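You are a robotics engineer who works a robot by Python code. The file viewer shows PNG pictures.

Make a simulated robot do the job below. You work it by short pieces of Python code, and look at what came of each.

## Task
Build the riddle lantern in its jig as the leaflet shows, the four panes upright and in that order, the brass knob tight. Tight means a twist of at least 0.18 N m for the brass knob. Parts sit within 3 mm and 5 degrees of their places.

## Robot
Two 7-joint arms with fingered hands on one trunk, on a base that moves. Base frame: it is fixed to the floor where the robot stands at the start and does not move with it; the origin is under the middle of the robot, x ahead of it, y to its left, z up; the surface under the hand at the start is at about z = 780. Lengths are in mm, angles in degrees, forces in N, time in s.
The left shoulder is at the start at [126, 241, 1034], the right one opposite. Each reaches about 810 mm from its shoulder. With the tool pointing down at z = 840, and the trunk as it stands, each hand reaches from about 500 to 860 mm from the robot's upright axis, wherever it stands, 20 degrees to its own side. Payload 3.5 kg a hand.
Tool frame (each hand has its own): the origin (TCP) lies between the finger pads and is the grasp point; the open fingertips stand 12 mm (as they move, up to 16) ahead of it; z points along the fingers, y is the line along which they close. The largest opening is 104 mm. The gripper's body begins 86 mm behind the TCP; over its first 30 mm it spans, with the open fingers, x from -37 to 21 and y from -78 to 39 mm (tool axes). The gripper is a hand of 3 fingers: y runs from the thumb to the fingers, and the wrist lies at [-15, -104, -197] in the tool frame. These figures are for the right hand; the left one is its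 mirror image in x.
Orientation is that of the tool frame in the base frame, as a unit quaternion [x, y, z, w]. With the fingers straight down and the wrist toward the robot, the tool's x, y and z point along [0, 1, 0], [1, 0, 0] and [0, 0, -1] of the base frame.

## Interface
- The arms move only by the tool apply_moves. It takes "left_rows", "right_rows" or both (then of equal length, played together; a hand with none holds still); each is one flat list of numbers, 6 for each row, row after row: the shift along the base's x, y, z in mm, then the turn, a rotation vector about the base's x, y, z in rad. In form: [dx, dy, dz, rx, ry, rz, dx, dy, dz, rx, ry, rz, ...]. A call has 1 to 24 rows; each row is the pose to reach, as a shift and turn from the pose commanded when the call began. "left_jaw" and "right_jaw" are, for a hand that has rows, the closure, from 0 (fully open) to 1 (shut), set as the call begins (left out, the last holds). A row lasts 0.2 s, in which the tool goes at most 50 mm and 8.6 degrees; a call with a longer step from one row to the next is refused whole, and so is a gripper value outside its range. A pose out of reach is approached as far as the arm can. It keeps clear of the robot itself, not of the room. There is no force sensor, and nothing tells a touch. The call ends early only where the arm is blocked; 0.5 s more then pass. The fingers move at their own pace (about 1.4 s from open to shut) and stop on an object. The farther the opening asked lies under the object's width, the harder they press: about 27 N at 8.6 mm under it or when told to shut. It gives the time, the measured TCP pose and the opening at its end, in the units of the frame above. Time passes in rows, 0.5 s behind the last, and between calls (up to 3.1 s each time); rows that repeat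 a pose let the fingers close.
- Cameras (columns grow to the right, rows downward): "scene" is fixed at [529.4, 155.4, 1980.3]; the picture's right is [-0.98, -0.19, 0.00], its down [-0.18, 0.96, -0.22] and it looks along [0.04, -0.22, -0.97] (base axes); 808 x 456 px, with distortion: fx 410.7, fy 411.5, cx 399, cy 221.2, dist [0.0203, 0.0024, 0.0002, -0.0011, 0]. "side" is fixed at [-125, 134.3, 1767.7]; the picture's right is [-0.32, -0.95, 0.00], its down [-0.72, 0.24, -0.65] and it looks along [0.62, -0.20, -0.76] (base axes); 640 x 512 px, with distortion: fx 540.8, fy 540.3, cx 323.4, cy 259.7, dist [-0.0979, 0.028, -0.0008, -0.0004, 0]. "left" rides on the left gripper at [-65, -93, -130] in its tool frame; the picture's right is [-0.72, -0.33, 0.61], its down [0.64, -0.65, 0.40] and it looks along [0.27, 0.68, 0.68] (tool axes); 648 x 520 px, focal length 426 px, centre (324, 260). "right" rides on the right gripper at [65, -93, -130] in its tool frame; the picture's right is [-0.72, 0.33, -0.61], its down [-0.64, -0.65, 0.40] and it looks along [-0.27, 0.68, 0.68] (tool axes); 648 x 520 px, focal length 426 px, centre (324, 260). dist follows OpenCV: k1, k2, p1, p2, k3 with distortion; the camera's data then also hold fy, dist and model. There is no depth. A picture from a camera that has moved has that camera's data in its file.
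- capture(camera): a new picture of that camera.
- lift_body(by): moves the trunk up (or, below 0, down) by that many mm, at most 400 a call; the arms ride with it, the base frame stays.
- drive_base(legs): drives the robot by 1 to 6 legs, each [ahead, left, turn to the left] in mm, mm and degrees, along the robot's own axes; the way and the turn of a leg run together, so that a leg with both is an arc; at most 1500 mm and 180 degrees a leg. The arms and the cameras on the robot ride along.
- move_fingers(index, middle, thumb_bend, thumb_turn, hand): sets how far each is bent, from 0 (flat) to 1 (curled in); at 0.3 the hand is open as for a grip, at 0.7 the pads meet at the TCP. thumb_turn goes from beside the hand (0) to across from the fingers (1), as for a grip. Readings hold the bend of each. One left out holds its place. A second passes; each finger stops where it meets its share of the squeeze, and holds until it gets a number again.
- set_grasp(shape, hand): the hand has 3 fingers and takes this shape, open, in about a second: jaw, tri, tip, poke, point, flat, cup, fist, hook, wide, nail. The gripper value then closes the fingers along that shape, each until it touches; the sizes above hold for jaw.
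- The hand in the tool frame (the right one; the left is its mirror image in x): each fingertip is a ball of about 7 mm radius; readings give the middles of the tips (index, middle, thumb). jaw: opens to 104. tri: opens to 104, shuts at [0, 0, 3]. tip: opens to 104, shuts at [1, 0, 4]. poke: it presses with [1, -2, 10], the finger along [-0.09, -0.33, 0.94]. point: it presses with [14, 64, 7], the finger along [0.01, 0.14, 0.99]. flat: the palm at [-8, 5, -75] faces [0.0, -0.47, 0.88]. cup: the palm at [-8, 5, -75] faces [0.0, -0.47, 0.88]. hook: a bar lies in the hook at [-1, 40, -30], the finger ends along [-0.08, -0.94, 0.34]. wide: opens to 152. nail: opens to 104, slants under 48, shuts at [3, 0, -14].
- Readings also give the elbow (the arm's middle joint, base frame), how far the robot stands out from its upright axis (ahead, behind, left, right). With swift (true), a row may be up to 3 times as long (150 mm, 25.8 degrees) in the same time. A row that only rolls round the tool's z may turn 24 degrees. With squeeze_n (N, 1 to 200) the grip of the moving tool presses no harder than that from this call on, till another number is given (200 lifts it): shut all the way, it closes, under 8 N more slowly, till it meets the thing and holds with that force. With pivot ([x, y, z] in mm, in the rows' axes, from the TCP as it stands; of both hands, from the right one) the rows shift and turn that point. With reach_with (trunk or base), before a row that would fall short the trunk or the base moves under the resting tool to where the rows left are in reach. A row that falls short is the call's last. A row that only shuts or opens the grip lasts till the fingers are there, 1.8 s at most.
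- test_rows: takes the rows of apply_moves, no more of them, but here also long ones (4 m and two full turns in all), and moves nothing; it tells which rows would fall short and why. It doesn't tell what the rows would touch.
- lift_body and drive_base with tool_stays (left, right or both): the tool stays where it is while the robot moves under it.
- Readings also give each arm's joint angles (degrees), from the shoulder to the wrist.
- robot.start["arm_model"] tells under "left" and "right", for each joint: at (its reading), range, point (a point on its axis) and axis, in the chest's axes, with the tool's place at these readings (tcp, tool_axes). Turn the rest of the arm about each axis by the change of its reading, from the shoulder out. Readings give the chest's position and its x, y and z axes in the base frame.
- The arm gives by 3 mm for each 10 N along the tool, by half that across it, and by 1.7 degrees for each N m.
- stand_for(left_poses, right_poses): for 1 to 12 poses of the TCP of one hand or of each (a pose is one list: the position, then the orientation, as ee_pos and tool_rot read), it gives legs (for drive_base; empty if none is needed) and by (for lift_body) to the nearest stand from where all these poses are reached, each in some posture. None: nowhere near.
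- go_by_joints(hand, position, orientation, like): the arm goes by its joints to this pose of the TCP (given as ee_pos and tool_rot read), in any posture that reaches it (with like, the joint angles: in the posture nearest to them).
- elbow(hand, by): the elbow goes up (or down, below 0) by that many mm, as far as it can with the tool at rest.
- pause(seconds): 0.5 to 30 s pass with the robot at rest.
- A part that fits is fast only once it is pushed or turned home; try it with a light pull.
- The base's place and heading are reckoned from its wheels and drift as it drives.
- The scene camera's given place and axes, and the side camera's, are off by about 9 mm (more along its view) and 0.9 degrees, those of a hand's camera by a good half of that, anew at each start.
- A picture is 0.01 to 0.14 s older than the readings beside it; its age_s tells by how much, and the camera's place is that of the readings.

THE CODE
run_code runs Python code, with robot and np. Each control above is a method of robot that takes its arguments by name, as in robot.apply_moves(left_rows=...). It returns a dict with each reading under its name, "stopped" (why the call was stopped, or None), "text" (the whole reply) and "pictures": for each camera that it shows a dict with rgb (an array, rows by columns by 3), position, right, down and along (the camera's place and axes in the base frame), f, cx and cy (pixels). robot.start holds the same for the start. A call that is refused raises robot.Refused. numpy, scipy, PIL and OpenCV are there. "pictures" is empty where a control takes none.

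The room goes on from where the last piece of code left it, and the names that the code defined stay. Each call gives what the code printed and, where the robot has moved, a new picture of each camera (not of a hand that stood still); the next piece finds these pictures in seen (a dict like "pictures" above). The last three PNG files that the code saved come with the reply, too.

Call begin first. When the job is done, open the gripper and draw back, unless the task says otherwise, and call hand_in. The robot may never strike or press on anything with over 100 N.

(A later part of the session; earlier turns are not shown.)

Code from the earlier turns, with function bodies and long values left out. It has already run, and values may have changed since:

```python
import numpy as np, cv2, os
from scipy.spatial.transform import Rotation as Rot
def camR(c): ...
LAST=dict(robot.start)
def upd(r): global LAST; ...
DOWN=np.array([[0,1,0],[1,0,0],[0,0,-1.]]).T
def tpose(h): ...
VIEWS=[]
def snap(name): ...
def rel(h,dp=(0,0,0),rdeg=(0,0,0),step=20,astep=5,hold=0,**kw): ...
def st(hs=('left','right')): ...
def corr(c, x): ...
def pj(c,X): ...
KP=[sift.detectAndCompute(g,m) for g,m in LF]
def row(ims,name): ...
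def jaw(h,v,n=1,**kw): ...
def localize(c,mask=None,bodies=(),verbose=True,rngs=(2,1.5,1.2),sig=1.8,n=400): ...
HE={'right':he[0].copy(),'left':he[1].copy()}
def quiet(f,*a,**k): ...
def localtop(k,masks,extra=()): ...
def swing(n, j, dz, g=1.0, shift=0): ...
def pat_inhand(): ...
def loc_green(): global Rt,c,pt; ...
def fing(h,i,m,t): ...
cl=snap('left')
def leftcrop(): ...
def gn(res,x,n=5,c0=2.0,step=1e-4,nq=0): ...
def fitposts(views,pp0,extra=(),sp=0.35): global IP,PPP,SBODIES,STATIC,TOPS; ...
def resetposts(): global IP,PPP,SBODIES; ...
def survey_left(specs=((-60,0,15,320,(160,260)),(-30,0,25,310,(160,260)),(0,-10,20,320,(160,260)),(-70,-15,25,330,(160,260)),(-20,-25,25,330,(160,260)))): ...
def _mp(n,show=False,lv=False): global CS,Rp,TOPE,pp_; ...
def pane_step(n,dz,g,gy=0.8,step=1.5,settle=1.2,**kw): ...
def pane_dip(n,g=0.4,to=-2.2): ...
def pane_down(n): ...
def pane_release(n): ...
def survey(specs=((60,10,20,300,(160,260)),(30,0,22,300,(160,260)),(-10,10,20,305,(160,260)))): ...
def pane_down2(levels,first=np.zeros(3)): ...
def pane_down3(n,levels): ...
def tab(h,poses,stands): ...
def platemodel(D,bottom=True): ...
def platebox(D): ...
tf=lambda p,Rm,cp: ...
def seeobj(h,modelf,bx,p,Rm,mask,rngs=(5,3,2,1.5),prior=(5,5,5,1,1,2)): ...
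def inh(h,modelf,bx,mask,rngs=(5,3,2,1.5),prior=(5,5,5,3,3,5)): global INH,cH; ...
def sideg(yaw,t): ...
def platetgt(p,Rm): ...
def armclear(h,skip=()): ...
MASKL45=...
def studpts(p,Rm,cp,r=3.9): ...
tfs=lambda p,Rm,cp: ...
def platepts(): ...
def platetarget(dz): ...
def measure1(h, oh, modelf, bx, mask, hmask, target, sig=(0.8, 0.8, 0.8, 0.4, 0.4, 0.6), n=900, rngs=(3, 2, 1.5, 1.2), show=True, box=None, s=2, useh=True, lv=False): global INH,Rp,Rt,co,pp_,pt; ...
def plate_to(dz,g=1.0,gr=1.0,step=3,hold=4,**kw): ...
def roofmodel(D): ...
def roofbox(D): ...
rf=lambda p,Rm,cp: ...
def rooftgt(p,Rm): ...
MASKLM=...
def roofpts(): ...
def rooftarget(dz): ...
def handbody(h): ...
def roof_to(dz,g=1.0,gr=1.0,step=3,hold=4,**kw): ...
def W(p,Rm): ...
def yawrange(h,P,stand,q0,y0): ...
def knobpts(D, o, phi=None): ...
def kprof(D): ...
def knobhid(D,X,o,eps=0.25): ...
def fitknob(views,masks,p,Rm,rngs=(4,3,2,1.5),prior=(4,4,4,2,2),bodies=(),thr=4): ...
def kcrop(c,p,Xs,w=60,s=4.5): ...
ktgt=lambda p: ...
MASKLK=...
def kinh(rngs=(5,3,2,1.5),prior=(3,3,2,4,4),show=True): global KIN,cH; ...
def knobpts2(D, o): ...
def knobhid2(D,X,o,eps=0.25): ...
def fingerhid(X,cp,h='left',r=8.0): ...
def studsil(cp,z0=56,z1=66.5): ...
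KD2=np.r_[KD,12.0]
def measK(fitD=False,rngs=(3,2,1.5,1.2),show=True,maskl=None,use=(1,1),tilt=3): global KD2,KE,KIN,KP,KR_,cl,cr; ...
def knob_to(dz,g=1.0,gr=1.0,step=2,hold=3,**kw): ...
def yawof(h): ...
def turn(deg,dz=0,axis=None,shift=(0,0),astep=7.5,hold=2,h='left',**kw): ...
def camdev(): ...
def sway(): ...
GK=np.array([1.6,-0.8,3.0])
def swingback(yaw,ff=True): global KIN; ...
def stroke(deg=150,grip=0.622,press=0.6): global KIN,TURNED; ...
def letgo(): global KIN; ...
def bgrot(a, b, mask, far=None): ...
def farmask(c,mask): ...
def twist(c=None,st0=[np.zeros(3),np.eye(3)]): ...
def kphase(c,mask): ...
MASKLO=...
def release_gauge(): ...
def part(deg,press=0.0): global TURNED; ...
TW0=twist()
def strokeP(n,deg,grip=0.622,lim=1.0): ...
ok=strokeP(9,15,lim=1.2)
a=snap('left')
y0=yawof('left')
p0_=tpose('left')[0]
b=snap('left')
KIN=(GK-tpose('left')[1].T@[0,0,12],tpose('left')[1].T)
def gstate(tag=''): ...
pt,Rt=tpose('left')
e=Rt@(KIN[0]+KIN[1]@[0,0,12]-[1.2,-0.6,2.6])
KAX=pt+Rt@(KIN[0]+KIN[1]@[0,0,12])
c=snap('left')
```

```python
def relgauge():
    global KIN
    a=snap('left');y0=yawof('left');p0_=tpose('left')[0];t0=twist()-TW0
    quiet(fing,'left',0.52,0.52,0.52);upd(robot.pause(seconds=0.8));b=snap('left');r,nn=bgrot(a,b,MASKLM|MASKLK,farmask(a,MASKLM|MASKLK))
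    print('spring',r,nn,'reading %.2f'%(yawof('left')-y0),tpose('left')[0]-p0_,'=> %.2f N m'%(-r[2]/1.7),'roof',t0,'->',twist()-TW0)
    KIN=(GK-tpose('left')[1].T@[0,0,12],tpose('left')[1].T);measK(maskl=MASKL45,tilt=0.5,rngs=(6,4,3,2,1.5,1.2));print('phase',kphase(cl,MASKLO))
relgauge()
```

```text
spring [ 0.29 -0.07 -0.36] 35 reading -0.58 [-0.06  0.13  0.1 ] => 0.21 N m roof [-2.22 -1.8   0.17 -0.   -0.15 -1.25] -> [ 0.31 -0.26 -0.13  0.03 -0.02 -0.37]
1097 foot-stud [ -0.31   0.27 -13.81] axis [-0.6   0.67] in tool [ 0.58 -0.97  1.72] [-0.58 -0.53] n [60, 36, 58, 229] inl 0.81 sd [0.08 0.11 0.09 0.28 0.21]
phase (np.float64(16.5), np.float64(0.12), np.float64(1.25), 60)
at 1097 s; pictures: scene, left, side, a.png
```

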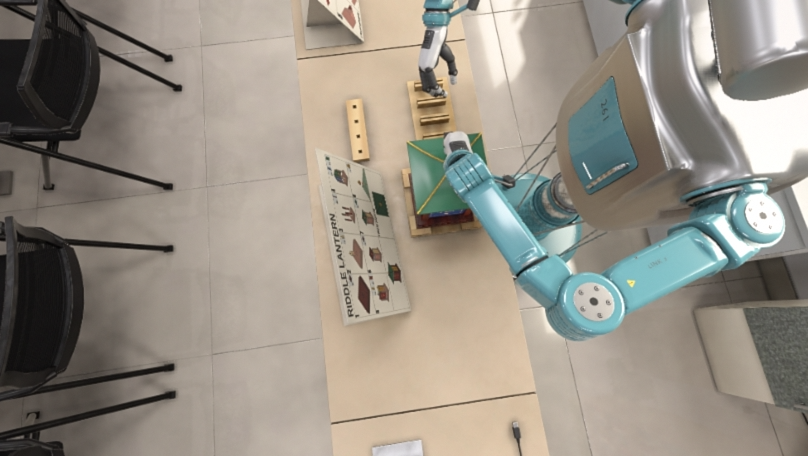

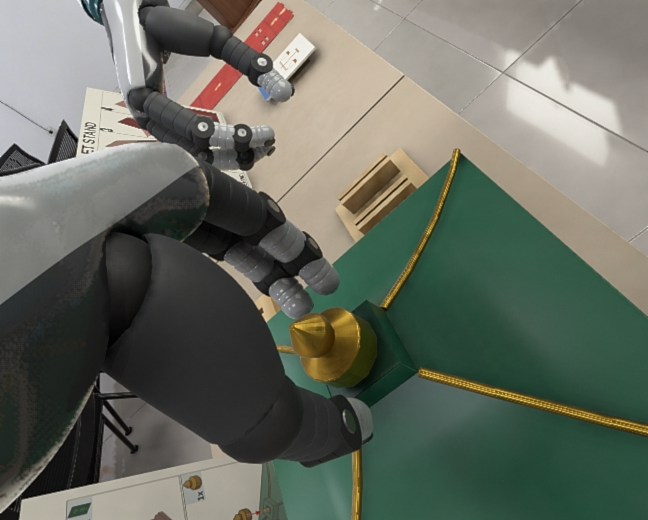

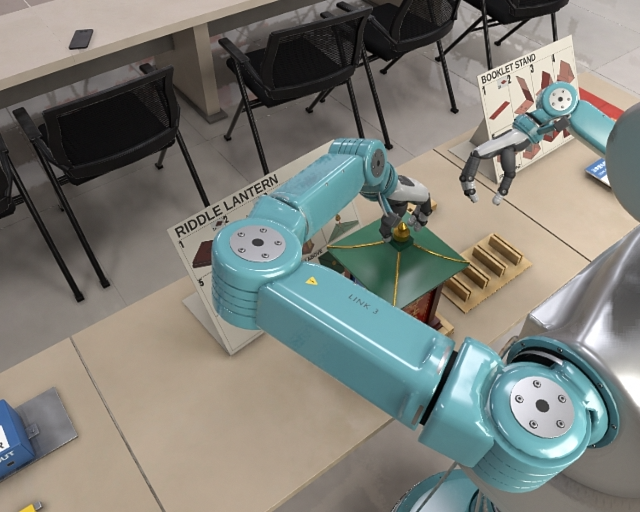

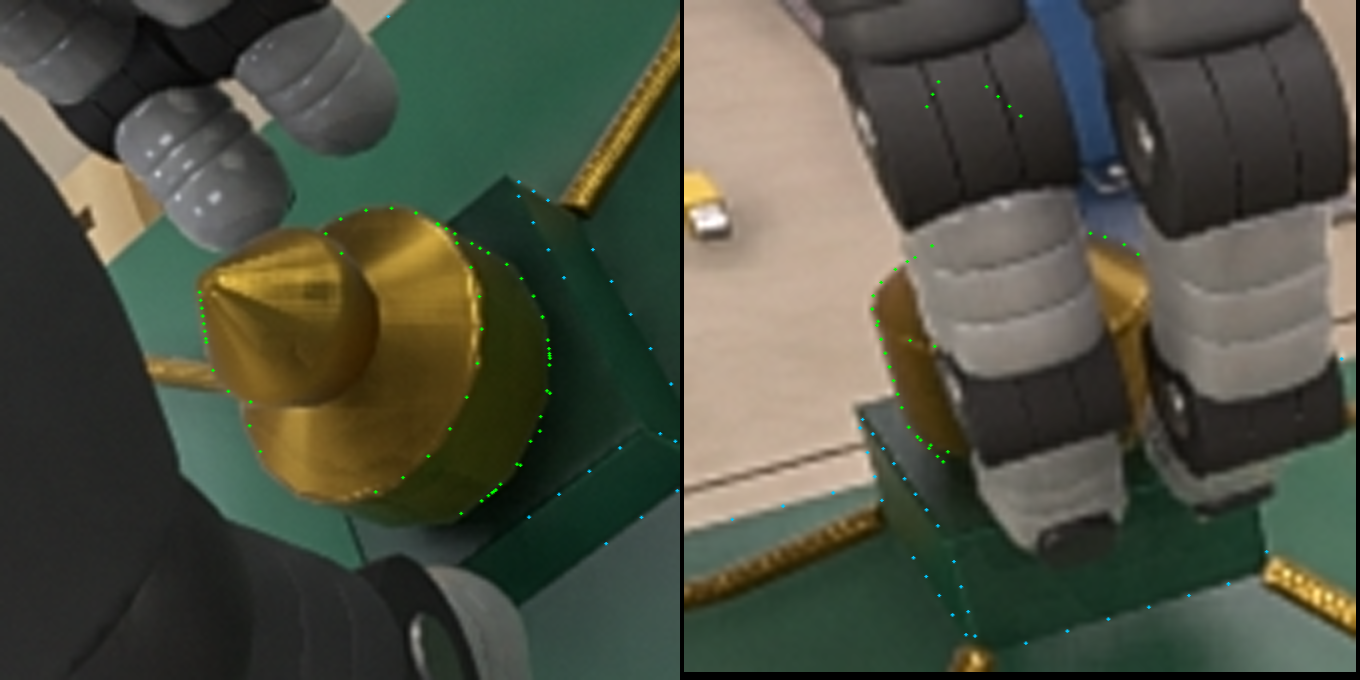

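```python
L_=[c for c in VIEWS if c['name']=='left'][-3:];a,b=L_[0],L_[1]
print([(c['id'],np.round(Rot.from_matrix(c['tcp']['left'][1]@DOWN.T).as_euler('xyz',degrees=True),2)) for c in L_])
def bg6(a,b):
    g0,g1=[cv2.cvtColor(c['rgb'],cv2.COLOR_RGB2GRAY) for c in (a,b)];cam=corr(a,HE['left']);o=cam['position']
    v,u=np.mgrid[0:520,0:648];d=np.stack([(u-324)/425.8,(v-260)/425.8,np.ones_like(u,float)],-1)@camR(cam)
    def hit(z,bx): t=(z-o[2])/np.where(np.abs(d[...,2])<1e-6,1e-6,d[...,2]);X=o[0]+t*d[...,0];Y=o[1]+t*d[...,1];return (t>0)&(X>bx[0])&(X<bx[1])&(Y>bx[2])&(Y<bx[3])
    bad=MASKLM|MASKLK|hit(1008,(265,485,-460,-240))|hit(1060,(250,480,-800,-460))|hit(1150,(200,480,-800,-460))|hit(1050,(-300,200,-700,0))
    tab_=hit(781,(215,760,-3000,3000));m=~cv2.dilate(bad.astype(np.uint8),np.ones((15,15))).astype(bool)
    p0=cv2.goodFeaturesToTrack(g0,400,0.01,6,mask=m.astype(np.uint8));p1,s_,e_=cv2.calcOpticalFlowPyrLK(g0,g1,p0,None,winSize=(15,15),maxLevel=2)
    k=s_.ravel()>0;p0=p0.reshape(-1,2)[k];p1=p1.reshape(-1,2)[k];iu,iv=p0.astype(int).T;D=np.c_[(p0-[324,260])/425.8,np.ones(len(p0))]@camR(cam)
    t=np.where(tab_[iv,iu],(790-o[2])/D[:,2],np.clip((100-o[2])/np.minimum(D[:,2],-1e-3),0,4000));X=o+D*t[:,None];pt=a['tcp']['left'][0]
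    def cam2(x): R_=Rot.from_rotvec(np.radians(x[3:])).as_matrix();c=dict(cam);c['position']=pt+x[:3]+R_@(o-pt);c['right'],c['down'],c['along']=camR(cam)@R_.T;return c
    base=pj(cam,X);x=np.zeros(6)
    for c0 in (10,4,1.5): x,sd_,r0=gn(lambda x:np.r_[((pj(cam2(x),X)-base)-(p1-p0)).ravel()/0.2,x[:3]/0.7],x,4,c0=c0,nq=3)
    return x,sd_,len(p0),round((np.abs(r0)<2).mean(),2)
print(bg6(a,b))
```

```text
[(768, array([ -0.1 ,  -0.56, -89.37])), (770, array([ -0.04,  -0.23, -89.96])), (772, array([ -0.04,  -0.23, -89.96]))]
(array([-0.34,  0.55,  0.43,  0.38, -0.11, -0.48]), array([0.11, 0.13, 0.13, 0.01, 0.01, 0.  ]), 91, np.float64(0.59))
at 1097 s; pictures: none, as the robot has not moved
```

```python
import inspect
print(tpose('left')); print(tpose('right'))
print(twist()-TW0)
```

```text
(array([ 372.34, -351.01, 1072.8 ]), array([[ 1.,  0., -0.],
       [ 0., -1., -0.],
       [-0.,  0., -1.]]))
(array([ 353.04, -552.58, 1060.8 ]), array([[-0.47,  0.76, -0.44],
       [ 0.61,  0.64,  0.46],
       [ 0.63, -0.05, -0.77]]))
[ 0.32 -0.24 -0.14  0.03 -0.02 -0.37]
at 1097 s; pictures: none, as the robot has not moved
```

```python
pt,Rt=tpose('left');KAX=pt+Rt@(KIN[0]+KIN[1]@[0,0,12]);print(KAX)
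quiet(fing,'left',0.585,0.585,0.585)
quiet(jaw,'left',1,n=5,squeeze_n=12);gstate('12N')
quiet(jaw,'left',1,n=5,squeeze_n=200);t=gstate('full')
quiet(turn,-5,axis=KAX,astep=1.7,hold=1,dz=-0.4);t=gstate('5')
```

```text
[ 372.91 -350.05 1071.08]
12N yaw -89.96 tcp [ 372.5  -350.85 1072.4 ] roof [-1.46 -1.24 -0.02  0.05 -0.09 -0.52] tips [[-6.6, 17.5, 4.0], [11.2, 15.8, 3.1], [0.9, -19.5, 3.2]] gap 22.9
full yaw -89.73 tcp [ 372.59 -350.88 1072.3 ] roof [-1.35 -1.41  0.04  0.02 -0.13 -0.87] tips [[-6.6, 17.5, 4.0], [11.0, 15.7, 2.7], [0.9, -18.3, 2.7]] gap 19.0
5 yaw -94.82 tcp [ 372.21 -350.75 1072.3 ] roof [-2.45 -1.04  0.48 -0.01 -0.2  -1.15] tips [[-4.7, 18.2, 4.0], [11.0, 15.7, 2.7], [-0.1, -18.5, 3.2]] gap 19.1
at 1101 s; pictures: scene, left, side
```

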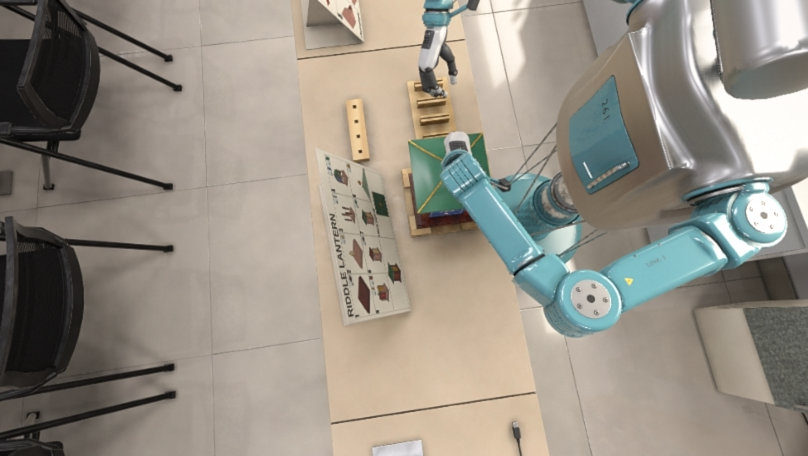

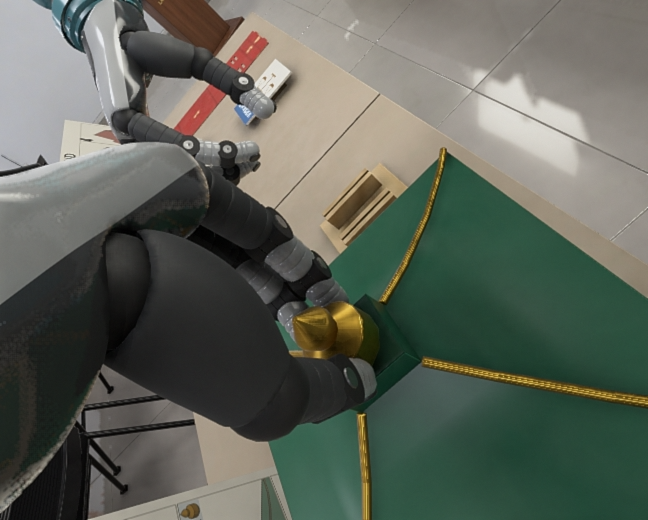

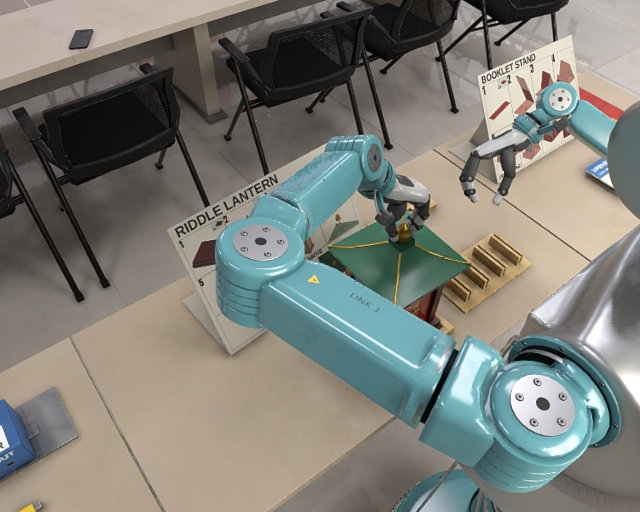

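```python
quiet(turn,-5,axis=KAX,astep=1.7,hold=1,shift=(1.6,0.6));t=gstate('10')
if abs(t[5])<2.5 and np.hypot(t[0],t[1])<3.5:
    quiet(turn,-5,axis=KAX+[1.6,0.6,0],astep=1.7,hold=1,shift=(-0.5*(t[0]-0.3),-0.5*(t[1]+0.2)));t=gstate('15')
```

```text
10 yaw -99.77 tcp [ 373.16 -349.81 1072.  ] roof [ 0.14 -2.12  0.04  0.05 -0.11 -1.24] tips [[-9.5, 16.3, 4.2], [11.7, 14.9, 3.1], [0.1, -16.8, 1.9]] gap 17.0
15 yaw -104.93 tcp [ 372.28 -350.25 1072.9 ] roof [ 1.65 -0.81 -0.03  0.1   0.   -1.2 ] tips [[-5.2, 16.2, 3.4], [10.5, 16.9, 4.0], [0.0, -18.2, 2.4]] gap 18.5
at 1104 s; pictures: scene, left, side
```

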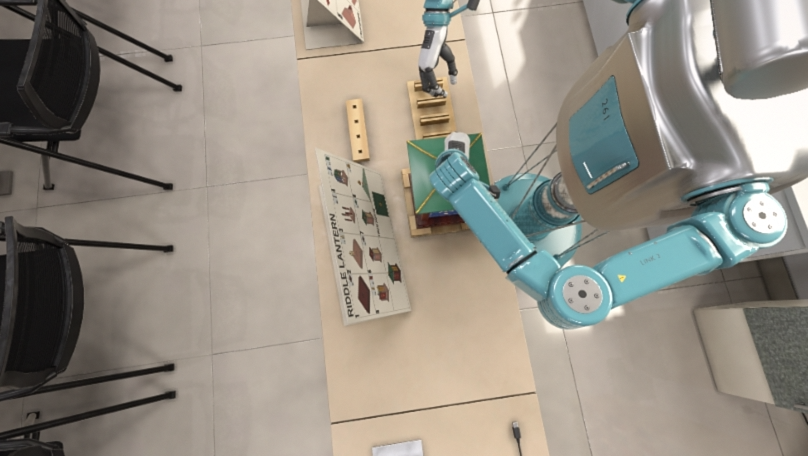

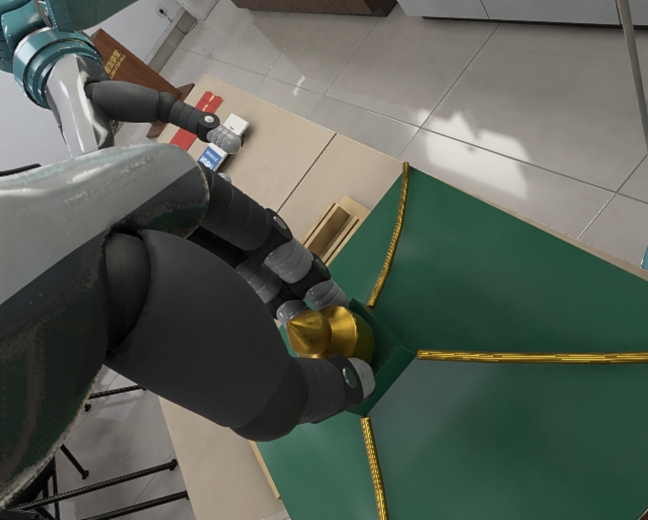

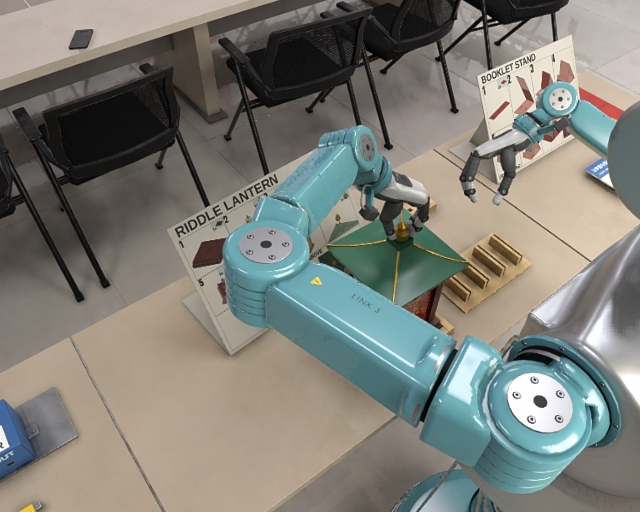

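```python
A_=snap('left')
relgauge()
B_=snap('left')
print(bg6(A_,B_))
```

```text
spring [ 0.02 -0.02 -0.01] 89 reading -0.23 [0.22 0.03 0.  ] => 0.01 N m roof [ 4.   -0.71  0.    0.09 -0.   -0.63] -> [ 0.52 -0.27 -0.1   0.04 -0.01 -0.19]
1106 foot-stud [  0.05  -0.   -14.83] axis [-0.12 -0.11] in tool [0.06 0.8  2.07] [-0.03  0.56] n [67, 11, 55, 214] inl 0.86 sd [0.09 0.14 0.11 0.29 0.21]
phase (np.float64(15.5), np.float64(0.26), np.float64(1.16), 60)
(array([-0.03, -0.69, -0.7 ,  0.01, -0.02, -0.01]), array([0.19, 0.19, 0.21, 0.  , 0.01, 0.  ]), 113, np.float64(0.73))
at 1106 s; pictures: scene, left, side, a.png
```

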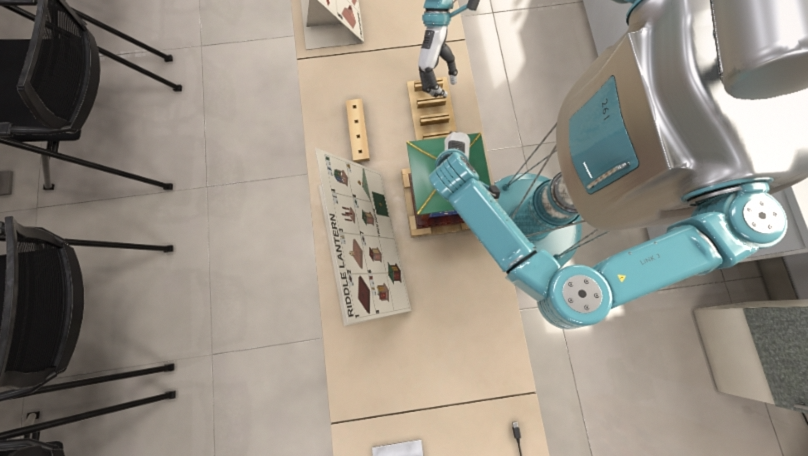

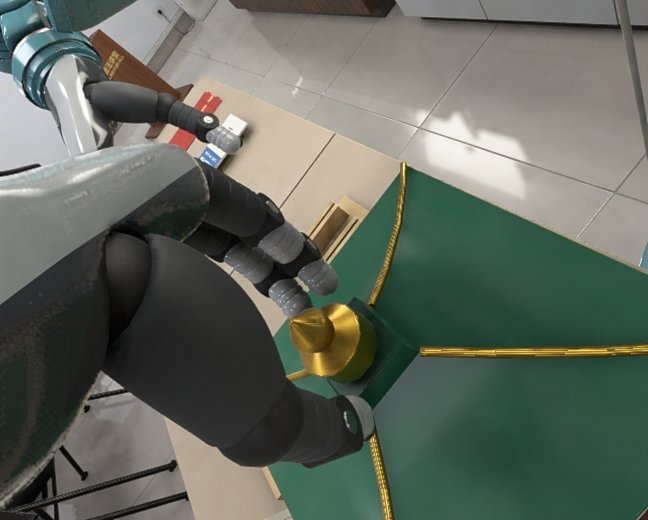

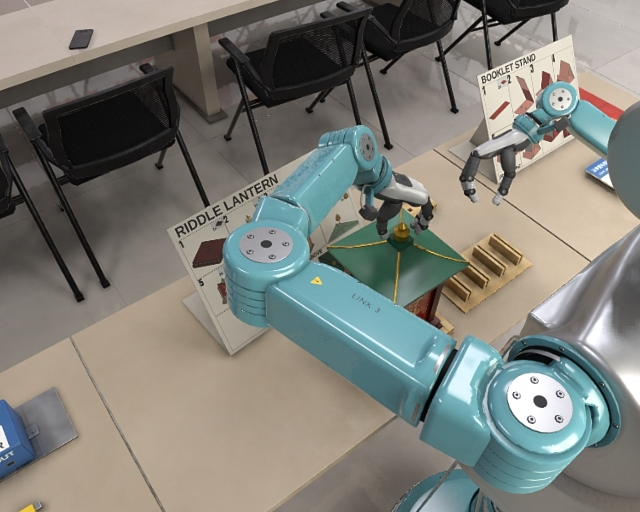

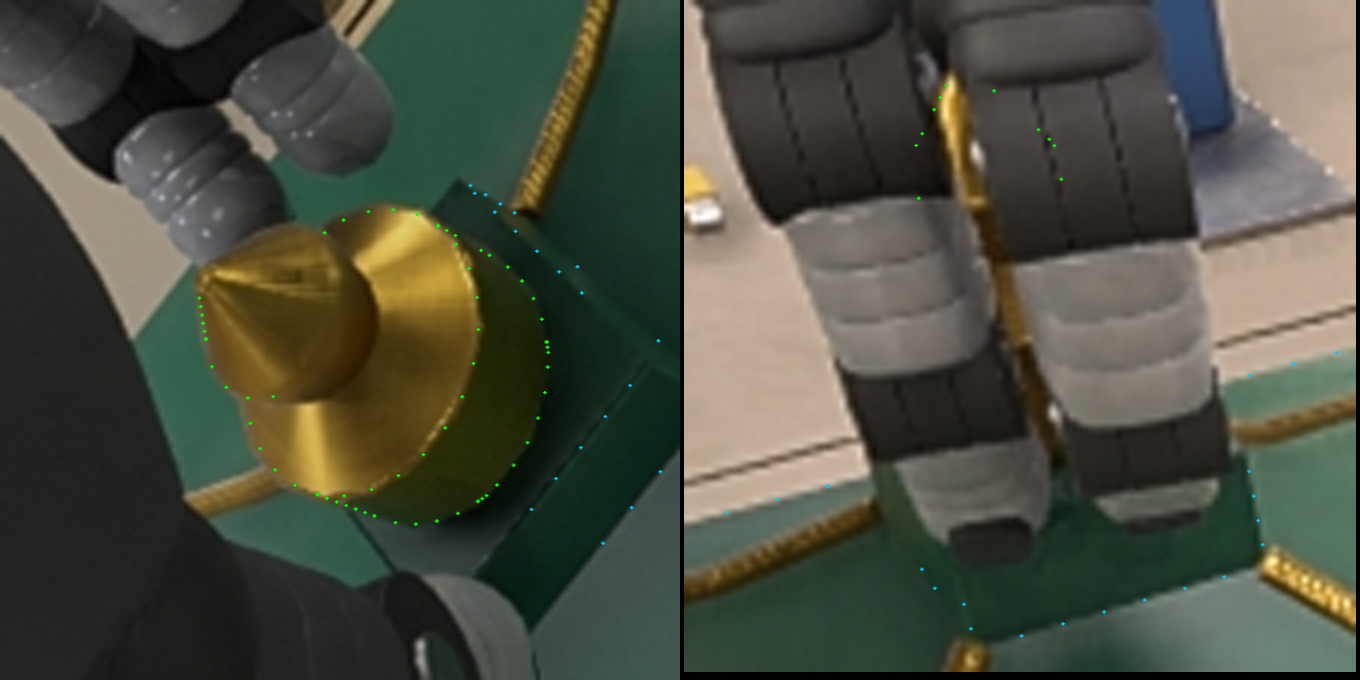

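```python
print(KD2, KP, tpose('left'))
```

```text
[14.39 15.94  6.29 20.62  8.49 28.54 38.6   3.85 12.26] [ 374.06 -351.21 1058.68] (array([ 372.5 , -350.22, 1072.9 ]), array([[ 0.97, -0.26, -0.  ],
       [-0.26, -0.97, -0.01],
       [ 0.  ,  0.01, -1.  ]]))
at 1106 s; pictures: none, as the robot has not moved
```

```python
pt,Rt=tpose('left');KAX=pt+Rt@(KIN[0]+KIN[1]@[0,0,12]);print(KAX,pt)
quiet(turn,15,axis=KAX,astep=5,hold=2,dz=0.8)
measK(maskl=MASKL45,tilt=0.5,rngs=(4,3,2,1.5,1.2),show=False)
k=KIN[0]+KIN[1]@[0,0,12];print('knob in tool',k)
pt,Rt=tpose('left');d=Rt@np.r_[k[0]-0.8,k[1]+1.0,0];print('shift',d)
```

```text
[ 372.35 -351.02 1070.84] [ 372.5  -350.22 1072.9 ]
1108 foot-stud [ -0.24   0.33 -13.96] axis [-0.51  0.47] in tool [-0.44  0.44  1.98] [-0.4  -0.24] n [71, 32, 59, 222] inl 0.85 sd [0.08 0.1  0.09 0.27 0.22]
knob in tool [-0.44  0.44  1.98]
shift [-1.23 -1.44  0.01]
at 1108 s; pictures: scene, left, side
```

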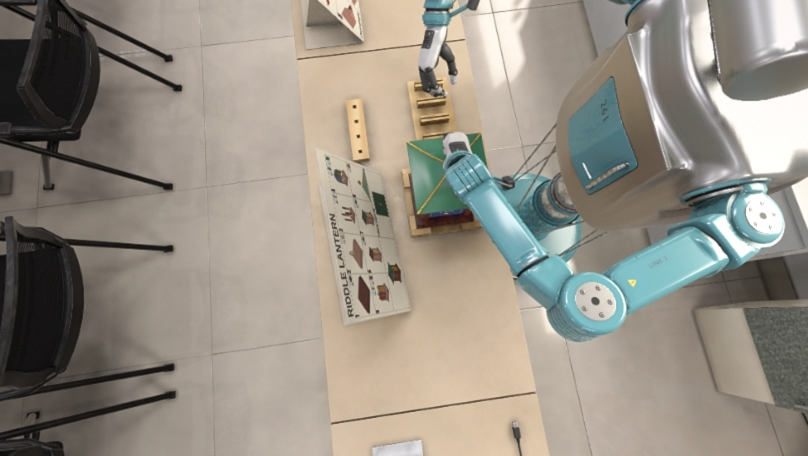

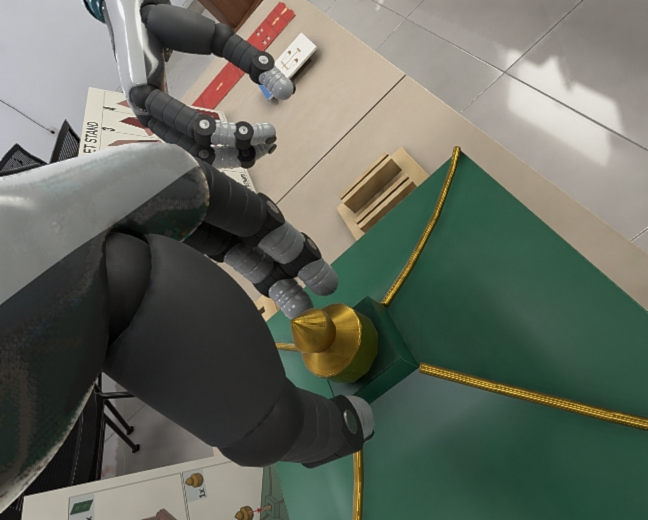

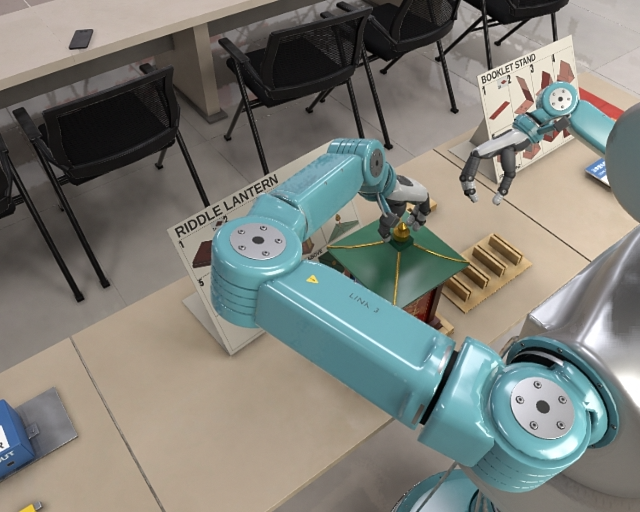

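```python
quiet(rel,'left',(0.66,-0.29,0.3),hold=2)
pt,Rt=tpose('left');KAX=pt+Rt@np.array([-1.1,0.15,0])
quiet(fing,'left',0.585,0.585,0.585)
quiet(jaw,'left',1,n=5,squeeze_n=12);gstate('12N')
quiet(jaw,'left',1,n=5,squeeze_n=200);t=gstate('full')
G0=snap('left')
for i in range(3):
    quiet(turn,-2.5,axis=KAX,astep=1.25,hold=1);t=gstate(str(2.5*(i+1)))
    if abs(t[5])>2.5 or np.hypot(t[0],t[1])>4: break
A_=snap('left')
relgauge()
B_=snap('left')
print(bg6(A_,B_))
```

```text
12N yaw -89.96 tcp [ 374.11 -349.81 1072.7 ] roof [-0.11 -0.18 -0.04  0.01 -0.02 -0.2 ] tips [[-5.9, 17.6, 4.1], [10.2, 16.0, 4.5], [0.2, -18.1, 3.2]] gap 21.8
full yaw -89.84 tcp [ 374.05 -350.   1072.7 ] roof [-0.69 -0.13 -0.1  -0.01 -0.09 -0.65] tips [[-6.8, 16.2, 3.9], [11.1, 13.6, 4.4], [0.6, -18.5, 2.4]] gap 18.1
2.5 yaw -92.28 tcp [ 374.05 -349.68 1072.6 ] roof [-0.21  0.12 -0.07 -0.01 -0.02 -0.47] tips [[-4.6, 18.4, 4.1], [12.2, 13.8, 3.7], [0.6, -18.5, 2.4]] gap 17.8
5.0 yaw -94.71 tcp [ 373.83 -349.71 1072.6 ] roof [-0.93  0.28  0.02 -0.04 -0.05 -0.87] tips [[-7.0, 19.2, 3.6], [11.8, 13.2, 2.2], [-1.2, -18.5, 3.2]] gap 17.7
7.5 yaw -97.24 tcp [ 373.44 -351.17 1073.6 ] roof [-2.09 -0.78  0.01 -0.02 -0.11 -0.98] tips [[-4.4, 17.9, 4.2], [11.6, 12.9, 3.6], [-1.2, -18.5, 3.2]] gap 17.1
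spring [ 0.08 -0.05 -0.13] 73 reading 0.00 [ 0.09 -0.03  0.1 ] => 0.08 N m roof [-2.1  -0.76 -0.01 -0.01 -0.11 -0.99] -> [ 0.12 -0.18 -0.17  0.04 -0.04 -0.37]
1116 foot-stud [ -0.13   0.08 -14.47] axis [-0.4   0.39] in tool [-0.5  -0.12  2.4 ] [-0.18  0.14] n [67, 32, 58, 229] inl 0.75 sd [0.09 0.12 0.1  0.29 0.22]
phase (np.float64(13.5), np.float64(0.21), np.float64(1.2), 60)
(array([ 0.5 ,  0.48,  0.48,  0.06,  0.03, -0.15]), array([0.24, 0.24, 0.28, 0.  , 0.01, 0.01]), 104, np.float64(0.54))
at 1117 s; pictures: scene, left, side, a.png
```

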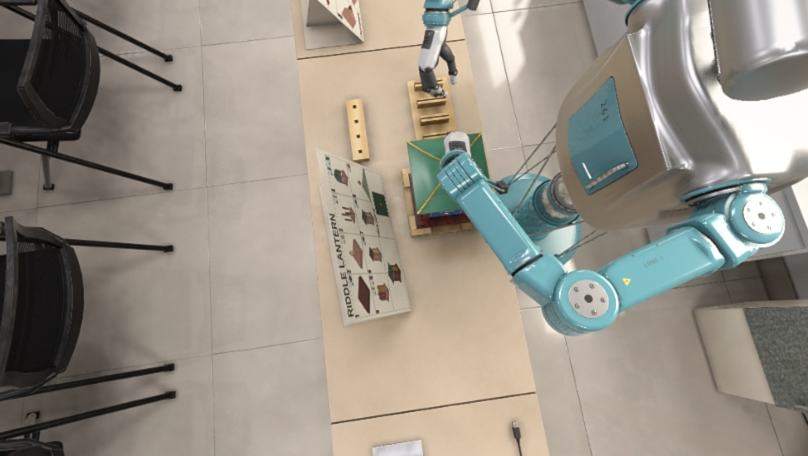

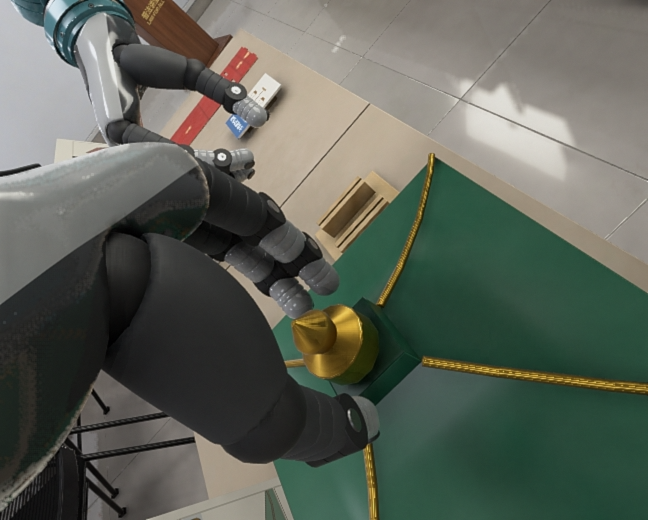

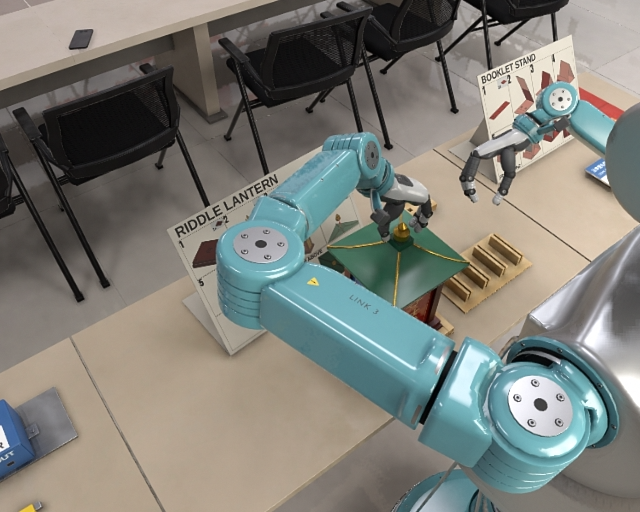

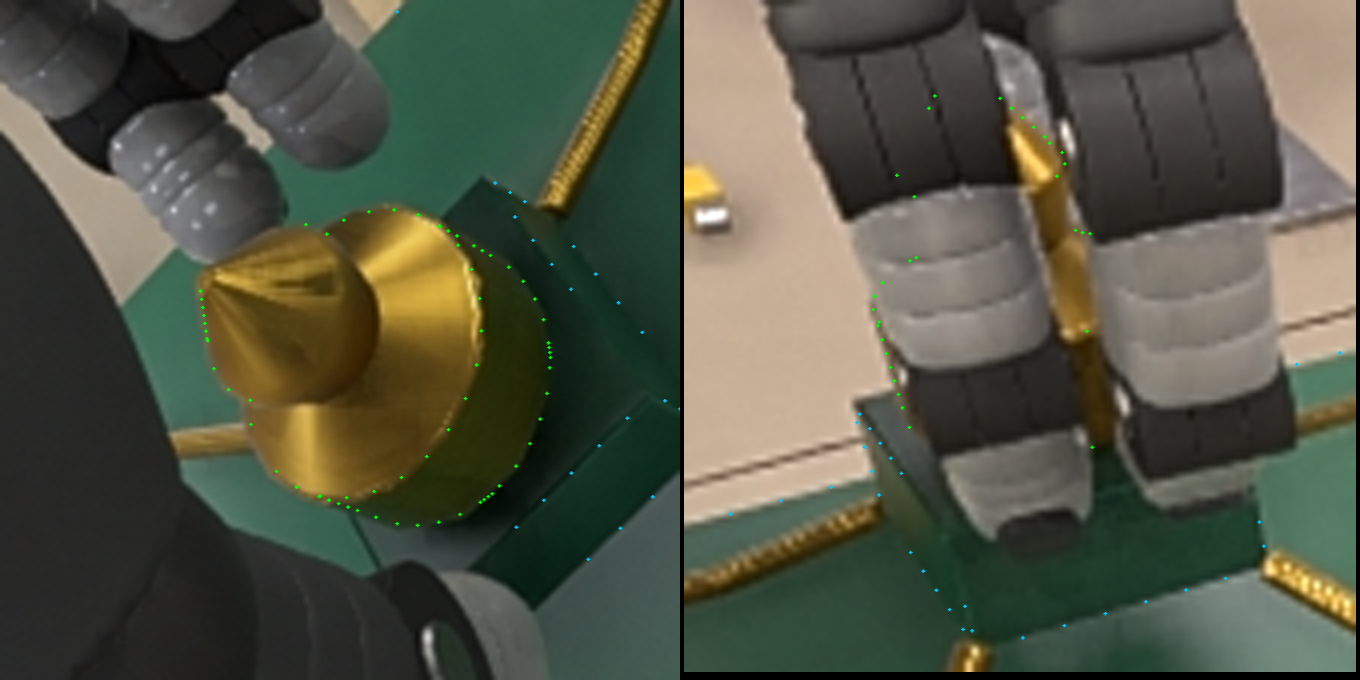

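```python
pt,Rt=tpose('left');KAX=pt+Rt@(KIN[0]+KIN[1]@[0,0,12]);print(KAX,pt,yawof('left'))
quiet(turn,37.5+3,axis=KAX,astep=6,hold=1)
quiet(turn,-3,axis=KAX,astep=1.7,hold=3)
DRY=[snap('left')];DY=[yawof('left')]
for i in range(9):
    quiet(turn,-5,axis=KAX,astep=1.7,hold=1);DRY.append(snap('left'));DY.append(yawof('left'))
print(np.round(DY,2),tpose('left')[0])
quiet(turn,45+3,axis=KAX,astep=6,hold=1)
quiet(turn,-3,axis=KAX,astep=1.7,hold=3)
c=snap('left');print(yawof('left'),tpose('left')[0],bg6(DRY[0],c))
measK(maskl=MASKL45,tilt=0.5,rngs=(4,3,2,1.5,1.2),show=True);print('phase',kphase(cl,MASKLO))
```

```text
[ 373.06 -351.03 1071.3 ] [ 373.54 -351.2  1073.7 ] -97.23644785206345
[ -59.83  -64.91  -70.06  -74.88  -80.    -85.06  -89.96  -95.05 -100.11 -104.82] [ 373.19 -350.35 1074.1 ]
-59.67438211663771 [ 372.88 -350.03 1072.9 ] (array([ 1.  , -2.3 , -1.88,  0.03, -0.  ,  0.12]), array([0.09, 0.27, 0.25, 0.01, 0.01, 0.  ]), 179, np.float64(0.8))
1131 foot-stud [ -0.28   0.27 -14.33] axis [-0.02 -0.86] in tool [-1.76 -1.18  1.58] [-0.44  0.94] n [70, 67, 63, 220] inl 0.80 sd [0.09 0.09 0.08 0.22 0.21]
phase (np.float64(14.5), np.float64(0.15), np.float64(1.19), 60)
at 1131 s; pictures: scene, left, side, a.png
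```

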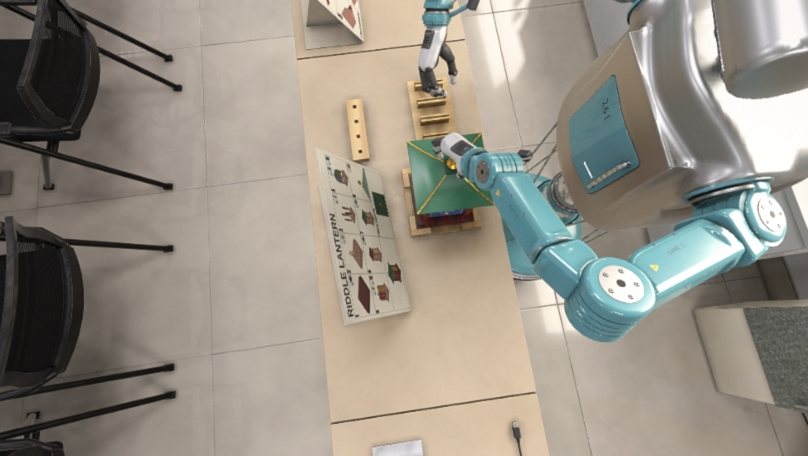

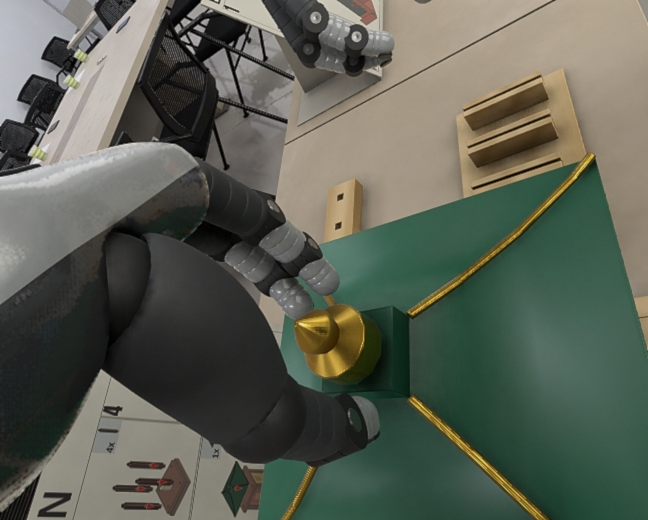

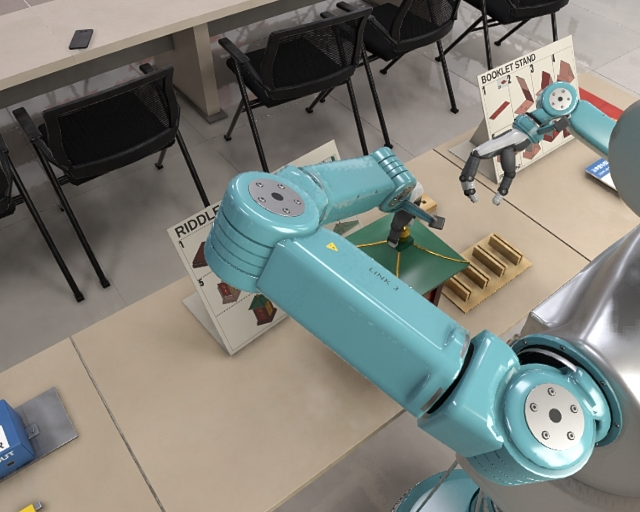

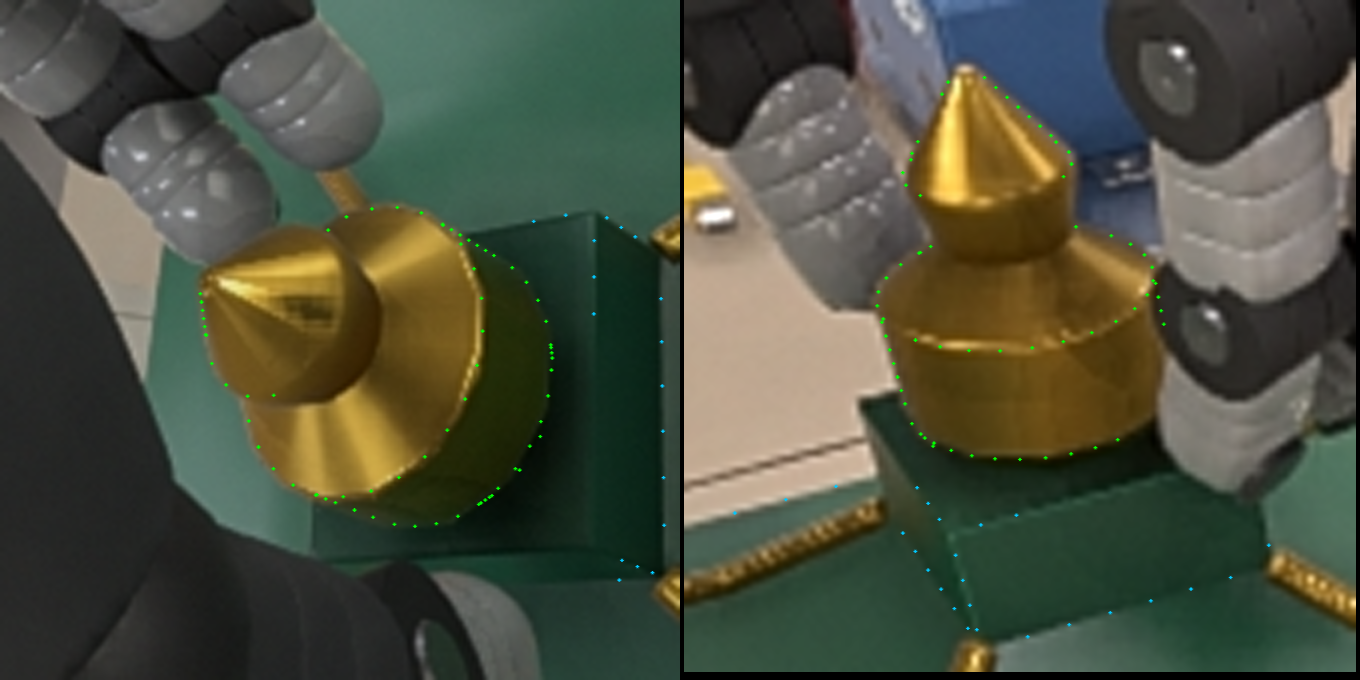

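```python
pt,Rt=tpose('left');k=KIN[0]+KIN[1]@[0,0,12]
quiet(rel,'left',Rt@np.r_[k[0]+0.9,k[1]-0.1,0]+[0,0,0.6],hold=2)
KP0=KP.copy()
def ph(c,t):
    global KP
    localize(c,MASKLM|MASKLK,bodies=[(np.array([[[-16,-16,-1],[16,16,40.]]]),KP0,np.eye(3))],verbose=False)
    KP=KP0+np.r_[t[:2]-[0.2,-0.2],0]
    return kphase(c,MASKL45)
c=snap('left');print('open',bg6(DRY[0],c)[0])
pt,Rt=tpose('left');KAX=pt+Rt@np.array([-0.9,0.1,0])
quiet(fing,'left',0.585,0.585,0.585)
quiet(jaw,'left',1,n=5,squeeze_n=12)
quiet(jaw,'left',1,n=5,squeeze_n=200);t=gstate('full')
RUN=[snap('left')];RR=[snap('right')];x=bg6(DRY[0],RUN[0]);print('lag',x[0],x[2:],ph(RUN[0],t))
for i in range(7):
    sh=np.clip(-0.5*(t[:2]-[0.2,-0.2]),-1,1) if np.hypot(*t[:2])>1.5 else np.zeros(2)
    quiet(turn,-5,axis=KAX,astep=1.7,hold=1,shift=sh);KAX=KAX+np.r_[sh,0];t=gstate(str(5*(i+1)));RR.append(twist.c)
    RUN.append(snap('left'));x=bg6(DRY[i+1],RUN[-1]);print('   lag',x[0],x[2:],'dy %.2f'%(yawof('left')-DY[i+1]),ph(RUN[-1],t))
    if abs(t[5])>2.5 or np.hypot(t[0],t[1])>4.5 or x[0][5]>0.95: break
A_=snap('left')
relgauge()
B_=snap('left')
print(bg6(A_,B_))
```

```text
open [-1.52  0.49  0.55  0.05  0.01  0.1 ]
full yaw -59.93 tcp [ 372.44 -348.51 1074.1 ] roof [ 0.64  0.06 -0.02  0.07  0.   -0.95] tips [[-8.5, 17.3, 2.5], [11.6, 17.4, 3.5], [2.0, -17.6, 1.8]] gap 19.7
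lag [-1.72  1.77  0.84 -0.13 -0.06 -0.22] (179, np.float64(0.64)) (np.float64(17.0), np.float64(0.62), np.float64(1.2), 54)
5 yaw -64.70 tcp [ 372.47 -348.73 1074.3 ] roof [ 0.01 -0.61  0.1   0.03 -0.06 -1.29] tips [[-7.5, 16.6, 4.4], [12.2, 16.7, 2.9], [0.1, -17.4, 2.2]] gap 20.1
   lag [-1.14  1.34 -0.38 -0.38 -0.04  0.29] (155, np.float64(0.84)) dy 0.21 (np.float64(13.0), np.float64(0.64), np.float64(1.52), 50)
10 yaw -69.81 tcp [ 371.39 -349.74 1073.2 ] roof [-0.25 -1.18 -0.43  0.05 -0.07 -1.33] tips [[-6.3, 17.1, 4.0], [12.5, 15.8, 3.2], [-1.8, -17.7, 3.4]] gap 20.2
   lag [-0.67 -0.69 -0.23 -0.12 -0.1   0.33] (114, np.float64(0.65)) dy 0.25 (np.float64(9.5), np.float64(0.61), np.float64(1.32), 47)
15 yaw -74.63 tcp [ 371.49 -349.77 1073.4 ] roof [ 1.16 -1.14  0.13  0.11 -0.04 -1.3 ] tips [[-4.6, 17.9, 4.3], [11.9, 17.0, 2.8], [-1.8, -18.5, 2.6]] gap 19.8
   lag [-1.02 -0.47  0.76 -0.25  0.23  0.21] (121, np.float64(0.75)) dy 0.25 (np.float64(10.5), np.float64(0.82), np.float64(1.33), 46)
20 yaw -79.42 tcp [ 371.17 -349.14 1073.5 ] roof [ 1.18 -0.49  0.02  0.11  0.01 -1.35] tips [[-4.6, 17.9, 4.3], [10.3, 16.9, 4.6], [-1.8, -18.5, 2.6]] gap 19.6
   lag [-0.8  -1.34 -1.76 -0.18  0.22  0.52] (108, np.float64(0.63)) dy 0.58 (np.float64(9.0), np.float64(0.88), np.float64(1.59), 44)
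25 yaw -84.47 tcp [ 371.01 -349.61 1073.5 ] roof [ 2.01 -1.07  0.08  0.15  0.02 -1.32] tips [[-4.2, 17.2, 4.0], [10.3, 16.9, 4.6], [0.7, -18.2, 1.7]] gap 19.1
   lag [ 0.   -0.63 -1.   -0.12  0.03  0.41] (108, np.float64(0.48)) dy 0.58 (np.float64(3.5), np.float64(1.0), np.float64(1.56), 20)
30 yaw -89.49 tcp [ 370.73 -350.46 1075.4 ] roof [ 1.19 -0.99  0.47  0.14 -0.09 -1.34] tips [[-5.7, 15.9, 4.0], [11.7, 18.5, 3.7], [2.5, -17.9, 1.9]] gap 19.0
   lag [-1.72 -0.42 -0.92 -0.31  0.07  0.33] (89, np.float64(0.3)) dy 0.47 (np.float64(26.5), np.float64(0.83), np.float64(1.43), 48)
35 yaw -94.24 tcp [ 370.89 -349.99 1075.3 ] roof [ 1.96 -0.83 -0.02  0.15  0.   -1.37] tips [[-5.7, 15.9, 4.0], [11.7, 18.5, 3.7], [1.4, -17.1, 1.9]] gap 19.0
   lag [-0.54  1.4  -0.06 -0.12  0.18  0.23] (86, np.float64(0.39)) dy 0.81 (np.float64(24.5), np.float64(1.28), np.float64(1.91), 24)
spring [ 0.21 -0.04 -0.45] 55 reading -0.70 [ 0.19  0.88 -2.1 ] => 0.27 N m roof [ 1.97 -0.83 -0.02  0.15  0.01 -1.36] -> [ 0.46 -0.44  0.    0.01  0.03 -0.09]
1146 foot-stud [ -0.18   0.12 -14.6 ] axis [-0.11  0.22] in tool [1.28 0.83 2.75] [-0.14  0.02] n [57, 33, 56, 228] inl 0.86 sd [0.09 0.12 0.09 0.29 0.22]
phase (np.float64(24.0), np.float64(0.22), np.float64(1.13), 60)
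(array([-0.17, -2.22, -1.04,  0.16,  0.09, -0.49]), array([0.23, 0.33, 0.33, 0.01, 0.01, 0.01]), 75, np.float64(0.38))
at 1146 s; pictures: scene, left, side, a.png
```

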